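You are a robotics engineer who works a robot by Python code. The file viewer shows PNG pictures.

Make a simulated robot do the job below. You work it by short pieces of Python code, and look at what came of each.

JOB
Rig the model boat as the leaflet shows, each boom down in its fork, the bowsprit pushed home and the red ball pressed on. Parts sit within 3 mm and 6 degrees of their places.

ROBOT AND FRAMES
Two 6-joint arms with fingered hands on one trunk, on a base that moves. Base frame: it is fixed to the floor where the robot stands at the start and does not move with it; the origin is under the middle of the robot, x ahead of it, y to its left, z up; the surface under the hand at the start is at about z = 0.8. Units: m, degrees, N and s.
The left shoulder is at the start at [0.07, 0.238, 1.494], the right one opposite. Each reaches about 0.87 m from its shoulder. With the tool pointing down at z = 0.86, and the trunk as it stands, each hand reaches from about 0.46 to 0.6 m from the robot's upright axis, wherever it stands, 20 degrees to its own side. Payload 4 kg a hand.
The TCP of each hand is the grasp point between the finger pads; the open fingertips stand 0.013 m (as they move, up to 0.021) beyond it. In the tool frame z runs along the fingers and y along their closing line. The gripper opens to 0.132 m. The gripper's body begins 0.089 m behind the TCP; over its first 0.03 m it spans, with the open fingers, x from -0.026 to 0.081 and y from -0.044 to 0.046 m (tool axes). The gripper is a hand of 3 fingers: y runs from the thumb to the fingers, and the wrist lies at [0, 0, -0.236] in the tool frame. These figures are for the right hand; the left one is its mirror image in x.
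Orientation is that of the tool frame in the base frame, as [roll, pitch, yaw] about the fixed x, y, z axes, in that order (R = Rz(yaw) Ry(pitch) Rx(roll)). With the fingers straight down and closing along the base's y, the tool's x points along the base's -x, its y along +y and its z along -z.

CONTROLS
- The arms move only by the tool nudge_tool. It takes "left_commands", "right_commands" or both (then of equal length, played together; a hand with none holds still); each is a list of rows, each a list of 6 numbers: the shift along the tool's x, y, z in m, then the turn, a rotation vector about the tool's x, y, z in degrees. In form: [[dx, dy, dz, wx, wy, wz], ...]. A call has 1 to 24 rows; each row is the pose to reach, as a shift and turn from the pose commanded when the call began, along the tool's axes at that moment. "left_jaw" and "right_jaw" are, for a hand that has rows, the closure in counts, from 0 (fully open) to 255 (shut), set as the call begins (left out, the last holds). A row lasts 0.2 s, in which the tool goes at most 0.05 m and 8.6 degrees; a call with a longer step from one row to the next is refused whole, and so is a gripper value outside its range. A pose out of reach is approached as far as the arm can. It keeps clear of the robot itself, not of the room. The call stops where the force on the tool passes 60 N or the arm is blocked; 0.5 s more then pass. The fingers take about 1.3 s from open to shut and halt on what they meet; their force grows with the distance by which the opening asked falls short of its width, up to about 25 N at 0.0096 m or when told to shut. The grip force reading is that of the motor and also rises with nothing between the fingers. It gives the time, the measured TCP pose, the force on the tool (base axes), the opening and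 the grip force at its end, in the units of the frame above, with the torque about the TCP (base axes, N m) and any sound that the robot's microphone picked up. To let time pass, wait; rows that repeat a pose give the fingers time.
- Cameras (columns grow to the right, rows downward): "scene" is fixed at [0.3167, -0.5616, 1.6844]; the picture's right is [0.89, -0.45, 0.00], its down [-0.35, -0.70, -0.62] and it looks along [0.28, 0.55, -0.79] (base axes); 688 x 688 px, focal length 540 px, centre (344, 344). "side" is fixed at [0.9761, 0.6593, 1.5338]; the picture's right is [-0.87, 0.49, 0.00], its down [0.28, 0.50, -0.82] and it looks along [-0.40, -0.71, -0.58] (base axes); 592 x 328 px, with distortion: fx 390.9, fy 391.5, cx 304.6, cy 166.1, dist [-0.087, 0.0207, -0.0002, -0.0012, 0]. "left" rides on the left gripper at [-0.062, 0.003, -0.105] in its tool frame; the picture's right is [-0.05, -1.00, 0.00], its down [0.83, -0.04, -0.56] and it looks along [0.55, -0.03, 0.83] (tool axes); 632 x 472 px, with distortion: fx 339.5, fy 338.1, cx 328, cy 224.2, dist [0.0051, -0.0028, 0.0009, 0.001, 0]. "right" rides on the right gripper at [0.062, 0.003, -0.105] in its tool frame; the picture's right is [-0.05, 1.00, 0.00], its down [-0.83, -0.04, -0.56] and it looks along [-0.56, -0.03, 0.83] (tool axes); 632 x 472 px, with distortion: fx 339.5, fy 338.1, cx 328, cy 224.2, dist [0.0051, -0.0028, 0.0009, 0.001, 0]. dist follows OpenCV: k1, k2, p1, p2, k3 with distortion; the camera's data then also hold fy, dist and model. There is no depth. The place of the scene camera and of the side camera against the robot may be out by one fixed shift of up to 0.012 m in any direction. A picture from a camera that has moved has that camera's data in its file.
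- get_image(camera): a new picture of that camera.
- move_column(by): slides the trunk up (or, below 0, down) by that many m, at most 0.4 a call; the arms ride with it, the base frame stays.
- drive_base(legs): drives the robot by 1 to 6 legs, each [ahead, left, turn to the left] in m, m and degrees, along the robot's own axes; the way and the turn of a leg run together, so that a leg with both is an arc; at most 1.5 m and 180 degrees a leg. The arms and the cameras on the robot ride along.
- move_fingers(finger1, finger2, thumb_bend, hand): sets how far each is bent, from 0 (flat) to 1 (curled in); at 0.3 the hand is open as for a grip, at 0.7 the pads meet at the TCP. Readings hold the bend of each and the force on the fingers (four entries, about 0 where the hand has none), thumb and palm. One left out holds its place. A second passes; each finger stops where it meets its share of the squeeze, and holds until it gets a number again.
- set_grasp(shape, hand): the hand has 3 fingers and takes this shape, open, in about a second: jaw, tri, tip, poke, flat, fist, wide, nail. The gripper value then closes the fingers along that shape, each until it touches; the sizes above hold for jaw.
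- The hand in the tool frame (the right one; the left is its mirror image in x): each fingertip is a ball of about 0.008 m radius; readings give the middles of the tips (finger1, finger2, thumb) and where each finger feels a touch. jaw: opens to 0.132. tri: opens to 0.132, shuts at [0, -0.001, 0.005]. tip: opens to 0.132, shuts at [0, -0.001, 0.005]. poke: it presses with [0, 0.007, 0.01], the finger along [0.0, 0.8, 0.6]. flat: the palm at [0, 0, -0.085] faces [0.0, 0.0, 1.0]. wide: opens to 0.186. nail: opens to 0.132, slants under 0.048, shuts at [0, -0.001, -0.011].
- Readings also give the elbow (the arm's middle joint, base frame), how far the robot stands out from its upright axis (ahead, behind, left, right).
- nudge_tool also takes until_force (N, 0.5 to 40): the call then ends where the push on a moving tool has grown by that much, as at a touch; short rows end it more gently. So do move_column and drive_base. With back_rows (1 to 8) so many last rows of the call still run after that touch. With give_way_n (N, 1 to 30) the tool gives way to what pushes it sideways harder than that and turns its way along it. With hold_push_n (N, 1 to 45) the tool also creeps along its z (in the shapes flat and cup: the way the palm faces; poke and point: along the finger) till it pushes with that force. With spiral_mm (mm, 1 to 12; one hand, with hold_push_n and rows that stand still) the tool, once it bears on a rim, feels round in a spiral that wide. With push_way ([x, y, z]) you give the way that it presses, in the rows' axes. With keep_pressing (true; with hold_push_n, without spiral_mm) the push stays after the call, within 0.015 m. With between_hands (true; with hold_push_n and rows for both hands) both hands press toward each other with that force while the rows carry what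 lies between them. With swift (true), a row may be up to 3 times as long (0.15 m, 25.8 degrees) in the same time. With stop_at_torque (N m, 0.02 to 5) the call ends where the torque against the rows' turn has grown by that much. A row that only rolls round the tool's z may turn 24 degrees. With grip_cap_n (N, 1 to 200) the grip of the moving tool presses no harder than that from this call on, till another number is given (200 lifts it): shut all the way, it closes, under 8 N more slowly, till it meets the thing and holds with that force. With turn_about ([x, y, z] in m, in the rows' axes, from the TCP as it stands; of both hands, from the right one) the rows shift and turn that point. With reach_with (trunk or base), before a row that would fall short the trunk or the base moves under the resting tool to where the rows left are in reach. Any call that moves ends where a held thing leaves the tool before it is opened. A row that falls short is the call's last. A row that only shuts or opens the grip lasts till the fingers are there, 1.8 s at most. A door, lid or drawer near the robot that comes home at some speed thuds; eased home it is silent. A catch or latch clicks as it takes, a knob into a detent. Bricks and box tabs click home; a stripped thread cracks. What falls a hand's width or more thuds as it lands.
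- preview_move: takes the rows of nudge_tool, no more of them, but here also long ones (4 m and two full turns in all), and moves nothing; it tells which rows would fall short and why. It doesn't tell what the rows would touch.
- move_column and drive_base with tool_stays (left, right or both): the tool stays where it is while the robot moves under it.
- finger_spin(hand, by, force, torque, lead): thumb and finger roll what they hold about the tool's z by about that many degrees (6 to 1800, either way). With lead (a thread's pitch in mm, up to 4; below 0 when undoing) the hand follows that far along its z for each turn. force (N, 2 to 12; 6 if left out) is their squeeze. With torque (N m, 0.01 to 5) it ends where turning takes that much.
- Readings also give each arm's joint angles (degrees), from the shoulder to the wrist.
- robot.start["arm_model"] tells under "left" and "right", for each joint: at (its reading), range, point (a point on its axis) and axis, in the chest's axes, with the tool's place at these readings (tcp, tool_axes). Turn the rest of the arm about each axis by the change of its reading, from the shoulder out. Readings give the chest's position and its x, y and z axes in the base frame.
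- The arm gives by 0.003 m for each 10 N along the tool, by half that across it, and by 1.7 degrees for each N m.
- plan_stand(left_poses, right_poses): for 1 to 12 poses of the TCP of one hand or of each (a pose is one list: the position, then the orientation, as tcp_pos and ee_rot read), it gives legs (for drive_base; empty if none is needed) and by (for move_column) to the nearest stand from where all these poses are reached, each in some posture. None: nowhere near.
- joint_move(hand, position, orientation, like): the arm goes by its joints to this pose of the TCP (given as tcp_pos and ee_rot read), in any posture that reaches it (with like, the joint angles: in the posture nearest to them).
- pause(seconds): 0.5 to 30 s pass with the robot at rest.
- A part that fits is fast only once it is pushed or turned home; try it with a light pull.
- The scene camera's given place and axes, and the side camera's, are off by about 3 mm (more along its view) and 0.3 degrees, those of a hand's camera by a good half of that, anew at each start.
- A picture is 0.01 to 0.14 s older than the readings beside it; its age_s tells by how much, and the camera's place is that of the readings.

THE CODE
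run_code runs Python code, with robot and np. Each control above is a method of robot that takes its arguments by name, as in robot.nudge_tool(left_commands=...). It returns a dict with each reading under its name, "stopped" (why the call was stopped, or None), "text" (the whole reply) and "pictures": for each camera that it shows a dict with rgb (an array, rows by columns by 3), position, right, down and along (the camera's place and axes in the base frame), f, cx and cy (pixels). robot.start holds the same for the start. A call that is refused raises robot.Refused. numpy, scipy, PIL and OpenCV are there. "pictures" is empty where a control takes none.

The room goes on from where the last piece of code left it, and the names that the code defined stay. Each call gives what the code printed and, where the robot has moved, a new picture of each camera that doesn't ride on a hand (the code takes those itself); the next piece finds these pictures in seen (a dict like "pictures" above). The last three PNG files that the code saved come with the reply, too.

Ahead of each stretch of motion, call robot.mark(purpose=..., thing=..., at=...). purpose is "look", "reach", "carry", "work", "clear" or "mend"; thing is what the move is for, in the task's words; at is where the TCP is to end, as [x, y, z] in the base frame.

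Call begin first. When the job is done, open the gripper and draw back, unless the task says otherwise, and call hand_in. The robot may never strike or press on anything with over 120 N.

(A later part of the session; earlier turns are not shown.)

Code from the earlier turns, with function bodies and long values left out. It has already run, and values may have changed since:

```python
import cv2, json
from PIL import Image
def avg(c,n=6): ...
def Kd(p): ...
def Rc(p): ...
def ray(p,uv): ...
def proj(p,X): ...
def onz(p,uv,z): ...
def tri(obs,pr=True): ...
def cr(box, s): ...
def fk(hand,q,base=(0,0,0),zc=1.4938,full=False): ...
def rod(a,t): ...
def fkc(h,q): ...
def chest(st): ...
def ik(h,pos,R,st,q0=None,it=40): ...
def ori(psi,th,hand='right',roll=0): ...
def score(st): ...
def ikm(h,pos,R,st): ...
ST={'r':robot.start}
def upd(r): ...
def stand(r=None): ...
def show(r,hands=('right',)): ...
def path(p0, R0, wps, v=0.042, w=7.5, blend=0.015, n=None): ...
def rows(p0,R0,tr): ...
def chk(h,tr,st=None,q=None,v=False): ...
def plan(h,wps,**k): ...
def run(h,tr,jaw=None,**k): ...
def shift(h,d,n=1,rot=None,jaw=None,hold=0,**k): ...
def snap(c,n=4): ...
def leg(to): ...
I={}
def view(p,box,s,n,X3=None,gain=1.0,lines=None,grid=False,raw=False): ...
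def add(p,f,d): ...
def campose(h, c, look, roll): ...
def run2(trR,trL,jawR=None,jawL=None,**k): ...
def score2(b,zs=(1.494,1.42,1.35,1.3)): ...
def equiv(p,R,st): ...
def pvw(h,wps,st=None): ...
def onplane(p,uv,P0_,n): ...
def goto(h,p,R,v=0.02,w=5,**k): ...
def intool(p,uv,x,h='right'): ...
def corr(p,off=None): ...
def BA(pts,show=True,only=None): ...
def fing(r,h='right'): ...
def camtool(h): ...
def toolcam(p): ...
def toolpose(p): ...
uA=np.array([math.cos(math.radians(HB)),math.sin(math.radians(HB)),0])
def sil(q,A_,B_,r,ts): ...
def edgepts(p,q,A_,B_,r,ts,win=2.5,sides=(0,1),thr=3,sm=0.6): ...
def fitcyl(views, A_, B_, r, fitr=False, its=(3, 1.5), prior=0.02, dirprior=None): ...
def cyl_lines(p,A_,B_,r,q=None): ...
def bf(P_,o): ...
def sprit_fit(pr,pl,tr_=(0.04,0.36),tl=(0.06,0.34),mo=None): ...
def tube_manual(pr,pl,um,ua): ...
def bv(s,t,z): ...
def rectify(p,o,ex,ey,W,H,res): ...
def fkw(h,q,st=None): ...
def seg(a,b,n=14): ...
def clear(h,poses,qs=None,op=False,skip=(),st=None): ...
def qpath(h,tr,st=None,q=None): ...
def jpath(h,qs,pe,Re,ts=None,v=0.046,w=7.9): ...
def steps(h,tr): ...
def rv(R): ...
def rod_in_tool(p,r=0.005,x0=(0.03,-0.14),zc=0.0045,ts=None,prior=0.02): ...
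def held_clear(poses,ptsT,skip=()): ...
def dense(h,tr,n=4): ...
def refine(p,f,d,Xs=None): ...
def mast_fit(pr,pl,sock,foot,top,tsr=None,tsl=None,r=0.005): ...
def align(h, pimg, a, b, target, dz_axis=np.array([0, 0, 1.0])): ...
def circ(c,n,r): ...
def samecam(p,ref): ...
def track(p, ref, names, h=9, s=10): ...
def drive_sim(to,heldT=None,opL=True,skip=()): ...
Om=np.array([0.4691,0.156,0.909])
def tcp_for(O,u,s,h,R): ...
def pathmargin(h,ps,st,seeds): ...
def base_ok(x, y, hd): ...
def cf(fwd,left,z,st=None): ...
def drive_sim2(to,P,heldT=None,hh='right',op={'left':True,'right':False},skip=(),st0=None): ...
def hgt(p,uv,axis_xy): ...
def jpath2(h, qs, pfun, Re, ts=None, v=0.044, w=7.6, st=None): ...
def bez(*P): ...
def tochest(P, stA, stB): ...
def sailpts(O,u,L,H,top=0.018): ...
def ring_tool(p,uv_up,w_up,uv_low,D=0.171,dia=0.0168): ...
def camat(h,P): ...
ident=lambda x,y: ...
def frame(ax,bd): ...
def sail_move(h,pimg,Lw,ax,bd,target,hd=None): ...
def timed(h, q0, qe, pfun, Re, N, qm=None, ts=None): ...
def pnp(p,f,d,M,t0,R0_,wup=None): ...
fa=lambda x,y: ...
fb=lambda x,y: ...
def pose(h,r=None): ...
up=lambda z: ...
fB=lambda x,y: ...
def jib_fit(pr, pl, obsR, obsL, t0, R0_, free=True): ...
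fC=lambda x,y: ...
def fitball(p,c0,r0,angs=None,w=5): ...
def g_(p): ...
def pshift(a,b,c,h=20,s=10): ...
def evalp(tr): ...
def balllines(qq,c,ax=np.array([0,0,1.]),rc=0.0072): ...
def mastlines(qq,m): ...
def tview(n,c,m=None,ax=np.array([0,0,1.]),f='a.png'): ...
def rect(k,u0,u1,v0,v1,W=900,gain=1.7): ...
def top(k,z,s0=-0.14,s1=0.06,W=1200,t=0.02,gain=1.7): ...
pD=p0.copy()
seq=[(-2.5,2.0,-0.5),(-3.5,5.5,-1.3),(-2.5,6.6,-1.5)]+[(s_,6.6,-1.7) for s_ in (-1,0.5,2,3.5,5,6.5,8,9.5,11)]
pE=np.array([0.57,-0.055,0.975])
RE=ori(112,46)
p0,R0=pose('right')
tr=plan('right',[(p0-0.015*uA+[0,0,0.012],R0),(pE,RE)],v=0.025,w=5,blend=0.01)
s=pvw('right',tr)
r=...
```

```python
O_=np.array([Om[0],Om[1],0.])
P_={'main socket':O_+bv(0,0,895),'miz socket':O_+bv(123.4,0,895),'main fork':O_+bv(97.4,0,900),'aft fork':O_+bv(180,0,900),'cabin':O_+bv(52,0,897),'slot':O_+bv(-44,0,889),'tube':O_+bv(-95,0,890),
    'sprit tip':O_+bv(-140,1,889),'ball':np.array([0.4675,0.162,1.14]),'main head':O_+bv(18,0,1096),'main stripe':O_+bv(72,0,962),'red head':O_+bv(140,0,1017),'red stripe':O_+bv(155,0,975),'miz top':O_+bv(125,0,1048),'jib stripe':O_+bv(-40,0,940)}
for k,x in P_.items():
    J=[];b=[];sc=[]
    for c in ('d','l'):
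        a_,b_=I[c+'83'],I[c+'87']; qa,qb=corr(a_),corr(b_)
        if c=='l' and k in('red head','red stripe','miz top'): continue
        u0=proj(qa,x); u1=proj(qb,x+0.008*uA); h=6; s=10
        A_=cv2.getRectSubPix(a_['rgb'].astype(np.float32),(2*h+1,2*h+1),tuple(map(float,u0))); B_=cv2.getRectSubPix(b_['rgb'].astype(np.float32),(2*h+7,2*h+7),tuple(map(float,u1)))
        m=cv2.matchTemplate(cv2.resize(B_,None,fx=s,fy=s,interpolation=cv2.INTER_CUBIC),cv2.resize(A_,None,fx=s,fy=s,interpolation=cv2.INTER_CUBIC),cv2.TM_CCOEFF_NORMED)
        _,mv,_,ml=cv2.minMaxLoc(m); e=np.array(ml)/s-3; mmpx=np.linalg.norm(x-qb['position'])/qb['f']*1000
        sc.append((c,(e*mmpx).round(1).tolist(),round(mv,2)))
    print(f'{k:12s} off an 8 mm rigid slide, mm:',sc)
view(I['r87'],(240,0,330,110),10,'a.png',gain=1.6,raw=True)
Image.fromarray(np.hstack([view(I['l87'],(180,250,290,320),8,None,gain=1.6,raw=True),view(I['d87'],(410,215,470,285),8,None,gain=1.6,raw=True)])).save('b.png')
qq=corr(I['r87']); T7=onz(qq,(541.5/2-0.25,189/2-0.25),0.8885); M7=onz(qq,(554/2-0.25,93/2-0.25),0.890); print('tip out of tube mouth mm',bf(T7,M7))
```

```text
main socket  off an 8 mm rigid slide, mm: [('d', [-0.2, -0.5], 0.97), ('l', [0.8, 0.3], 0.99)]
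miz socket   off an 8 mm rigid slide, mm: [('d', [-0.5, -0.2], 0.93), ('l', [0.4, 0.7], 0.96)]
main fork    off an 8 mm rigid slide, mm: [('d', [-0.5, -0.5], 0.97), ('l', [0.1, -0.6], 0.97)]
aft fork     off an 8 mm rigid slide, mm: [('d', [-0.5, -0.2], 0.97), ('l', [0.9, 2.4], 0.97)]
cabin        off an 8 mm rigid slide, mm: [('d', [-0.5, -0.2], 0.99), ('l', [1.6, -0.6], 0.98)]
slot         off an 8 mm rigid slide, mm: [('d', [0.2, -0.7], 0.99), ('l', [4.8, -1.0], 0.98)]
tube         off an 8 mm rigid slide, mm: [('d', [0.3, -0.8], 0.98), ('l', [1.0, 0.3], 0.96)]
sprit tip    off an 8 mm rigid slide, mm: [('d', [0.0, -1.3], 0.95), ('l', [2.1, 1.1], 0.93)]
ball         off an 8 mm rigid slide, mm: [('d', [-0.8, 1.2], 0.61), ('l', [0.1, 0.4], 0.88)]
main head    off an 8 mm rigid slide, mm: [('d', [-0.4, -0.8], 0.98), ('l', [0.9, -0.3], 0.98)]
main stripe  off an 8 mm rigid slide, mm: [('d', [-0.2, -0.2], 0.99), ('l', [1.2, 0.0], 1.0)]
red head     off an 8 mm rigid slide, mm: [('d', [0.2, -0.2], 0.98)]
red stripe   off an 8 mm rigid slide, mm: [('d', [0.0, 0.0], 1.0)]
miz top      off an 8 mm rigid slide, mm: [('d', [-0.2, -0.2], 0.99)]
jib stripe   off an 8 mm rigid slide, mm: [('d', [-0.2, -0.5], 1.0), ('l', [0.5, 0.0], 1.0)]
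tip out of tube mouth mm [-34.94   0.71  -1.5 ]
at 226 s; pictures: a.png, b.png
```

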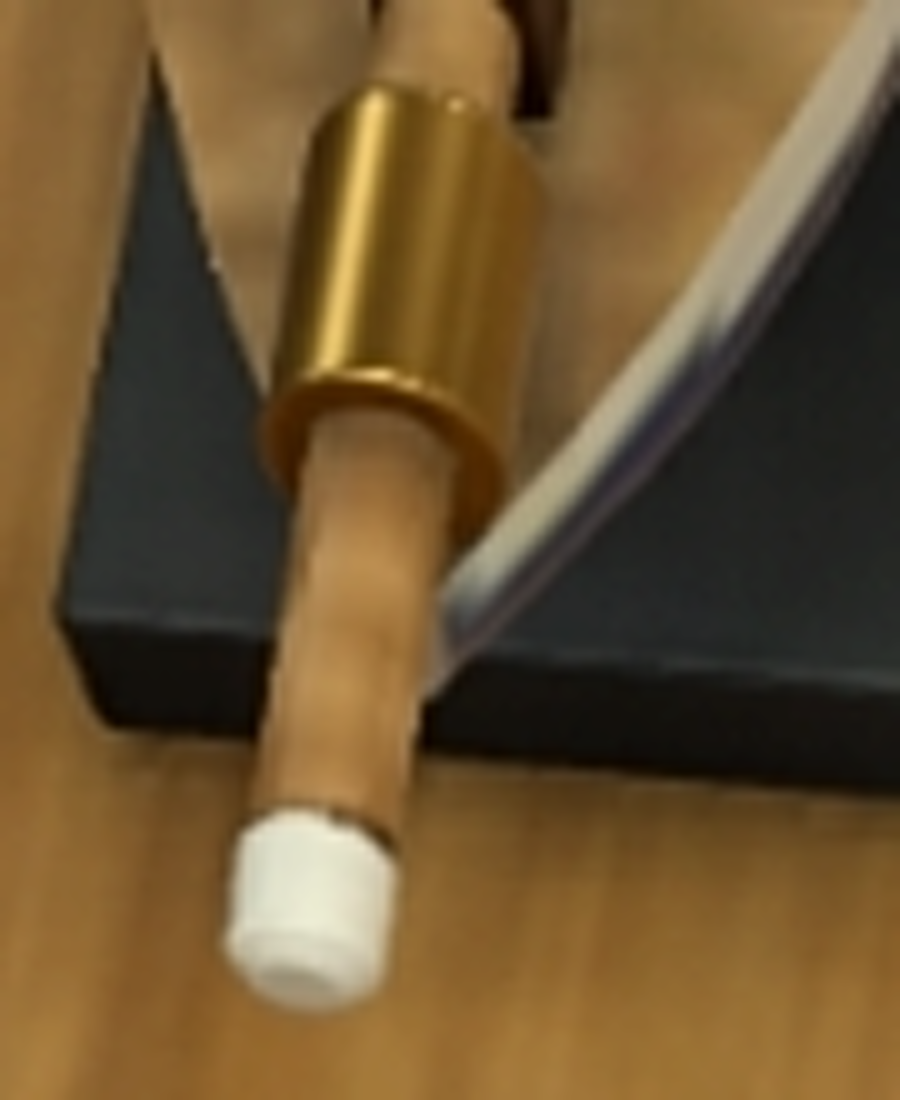

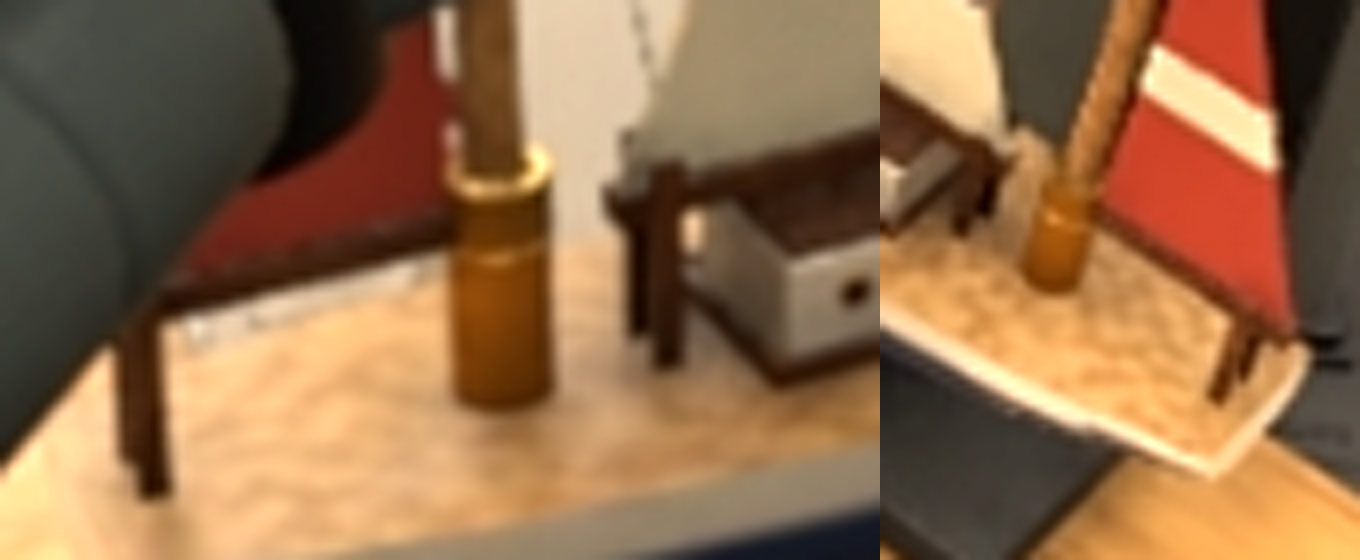

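Request:
hand_in()

```text
Handed in.
```

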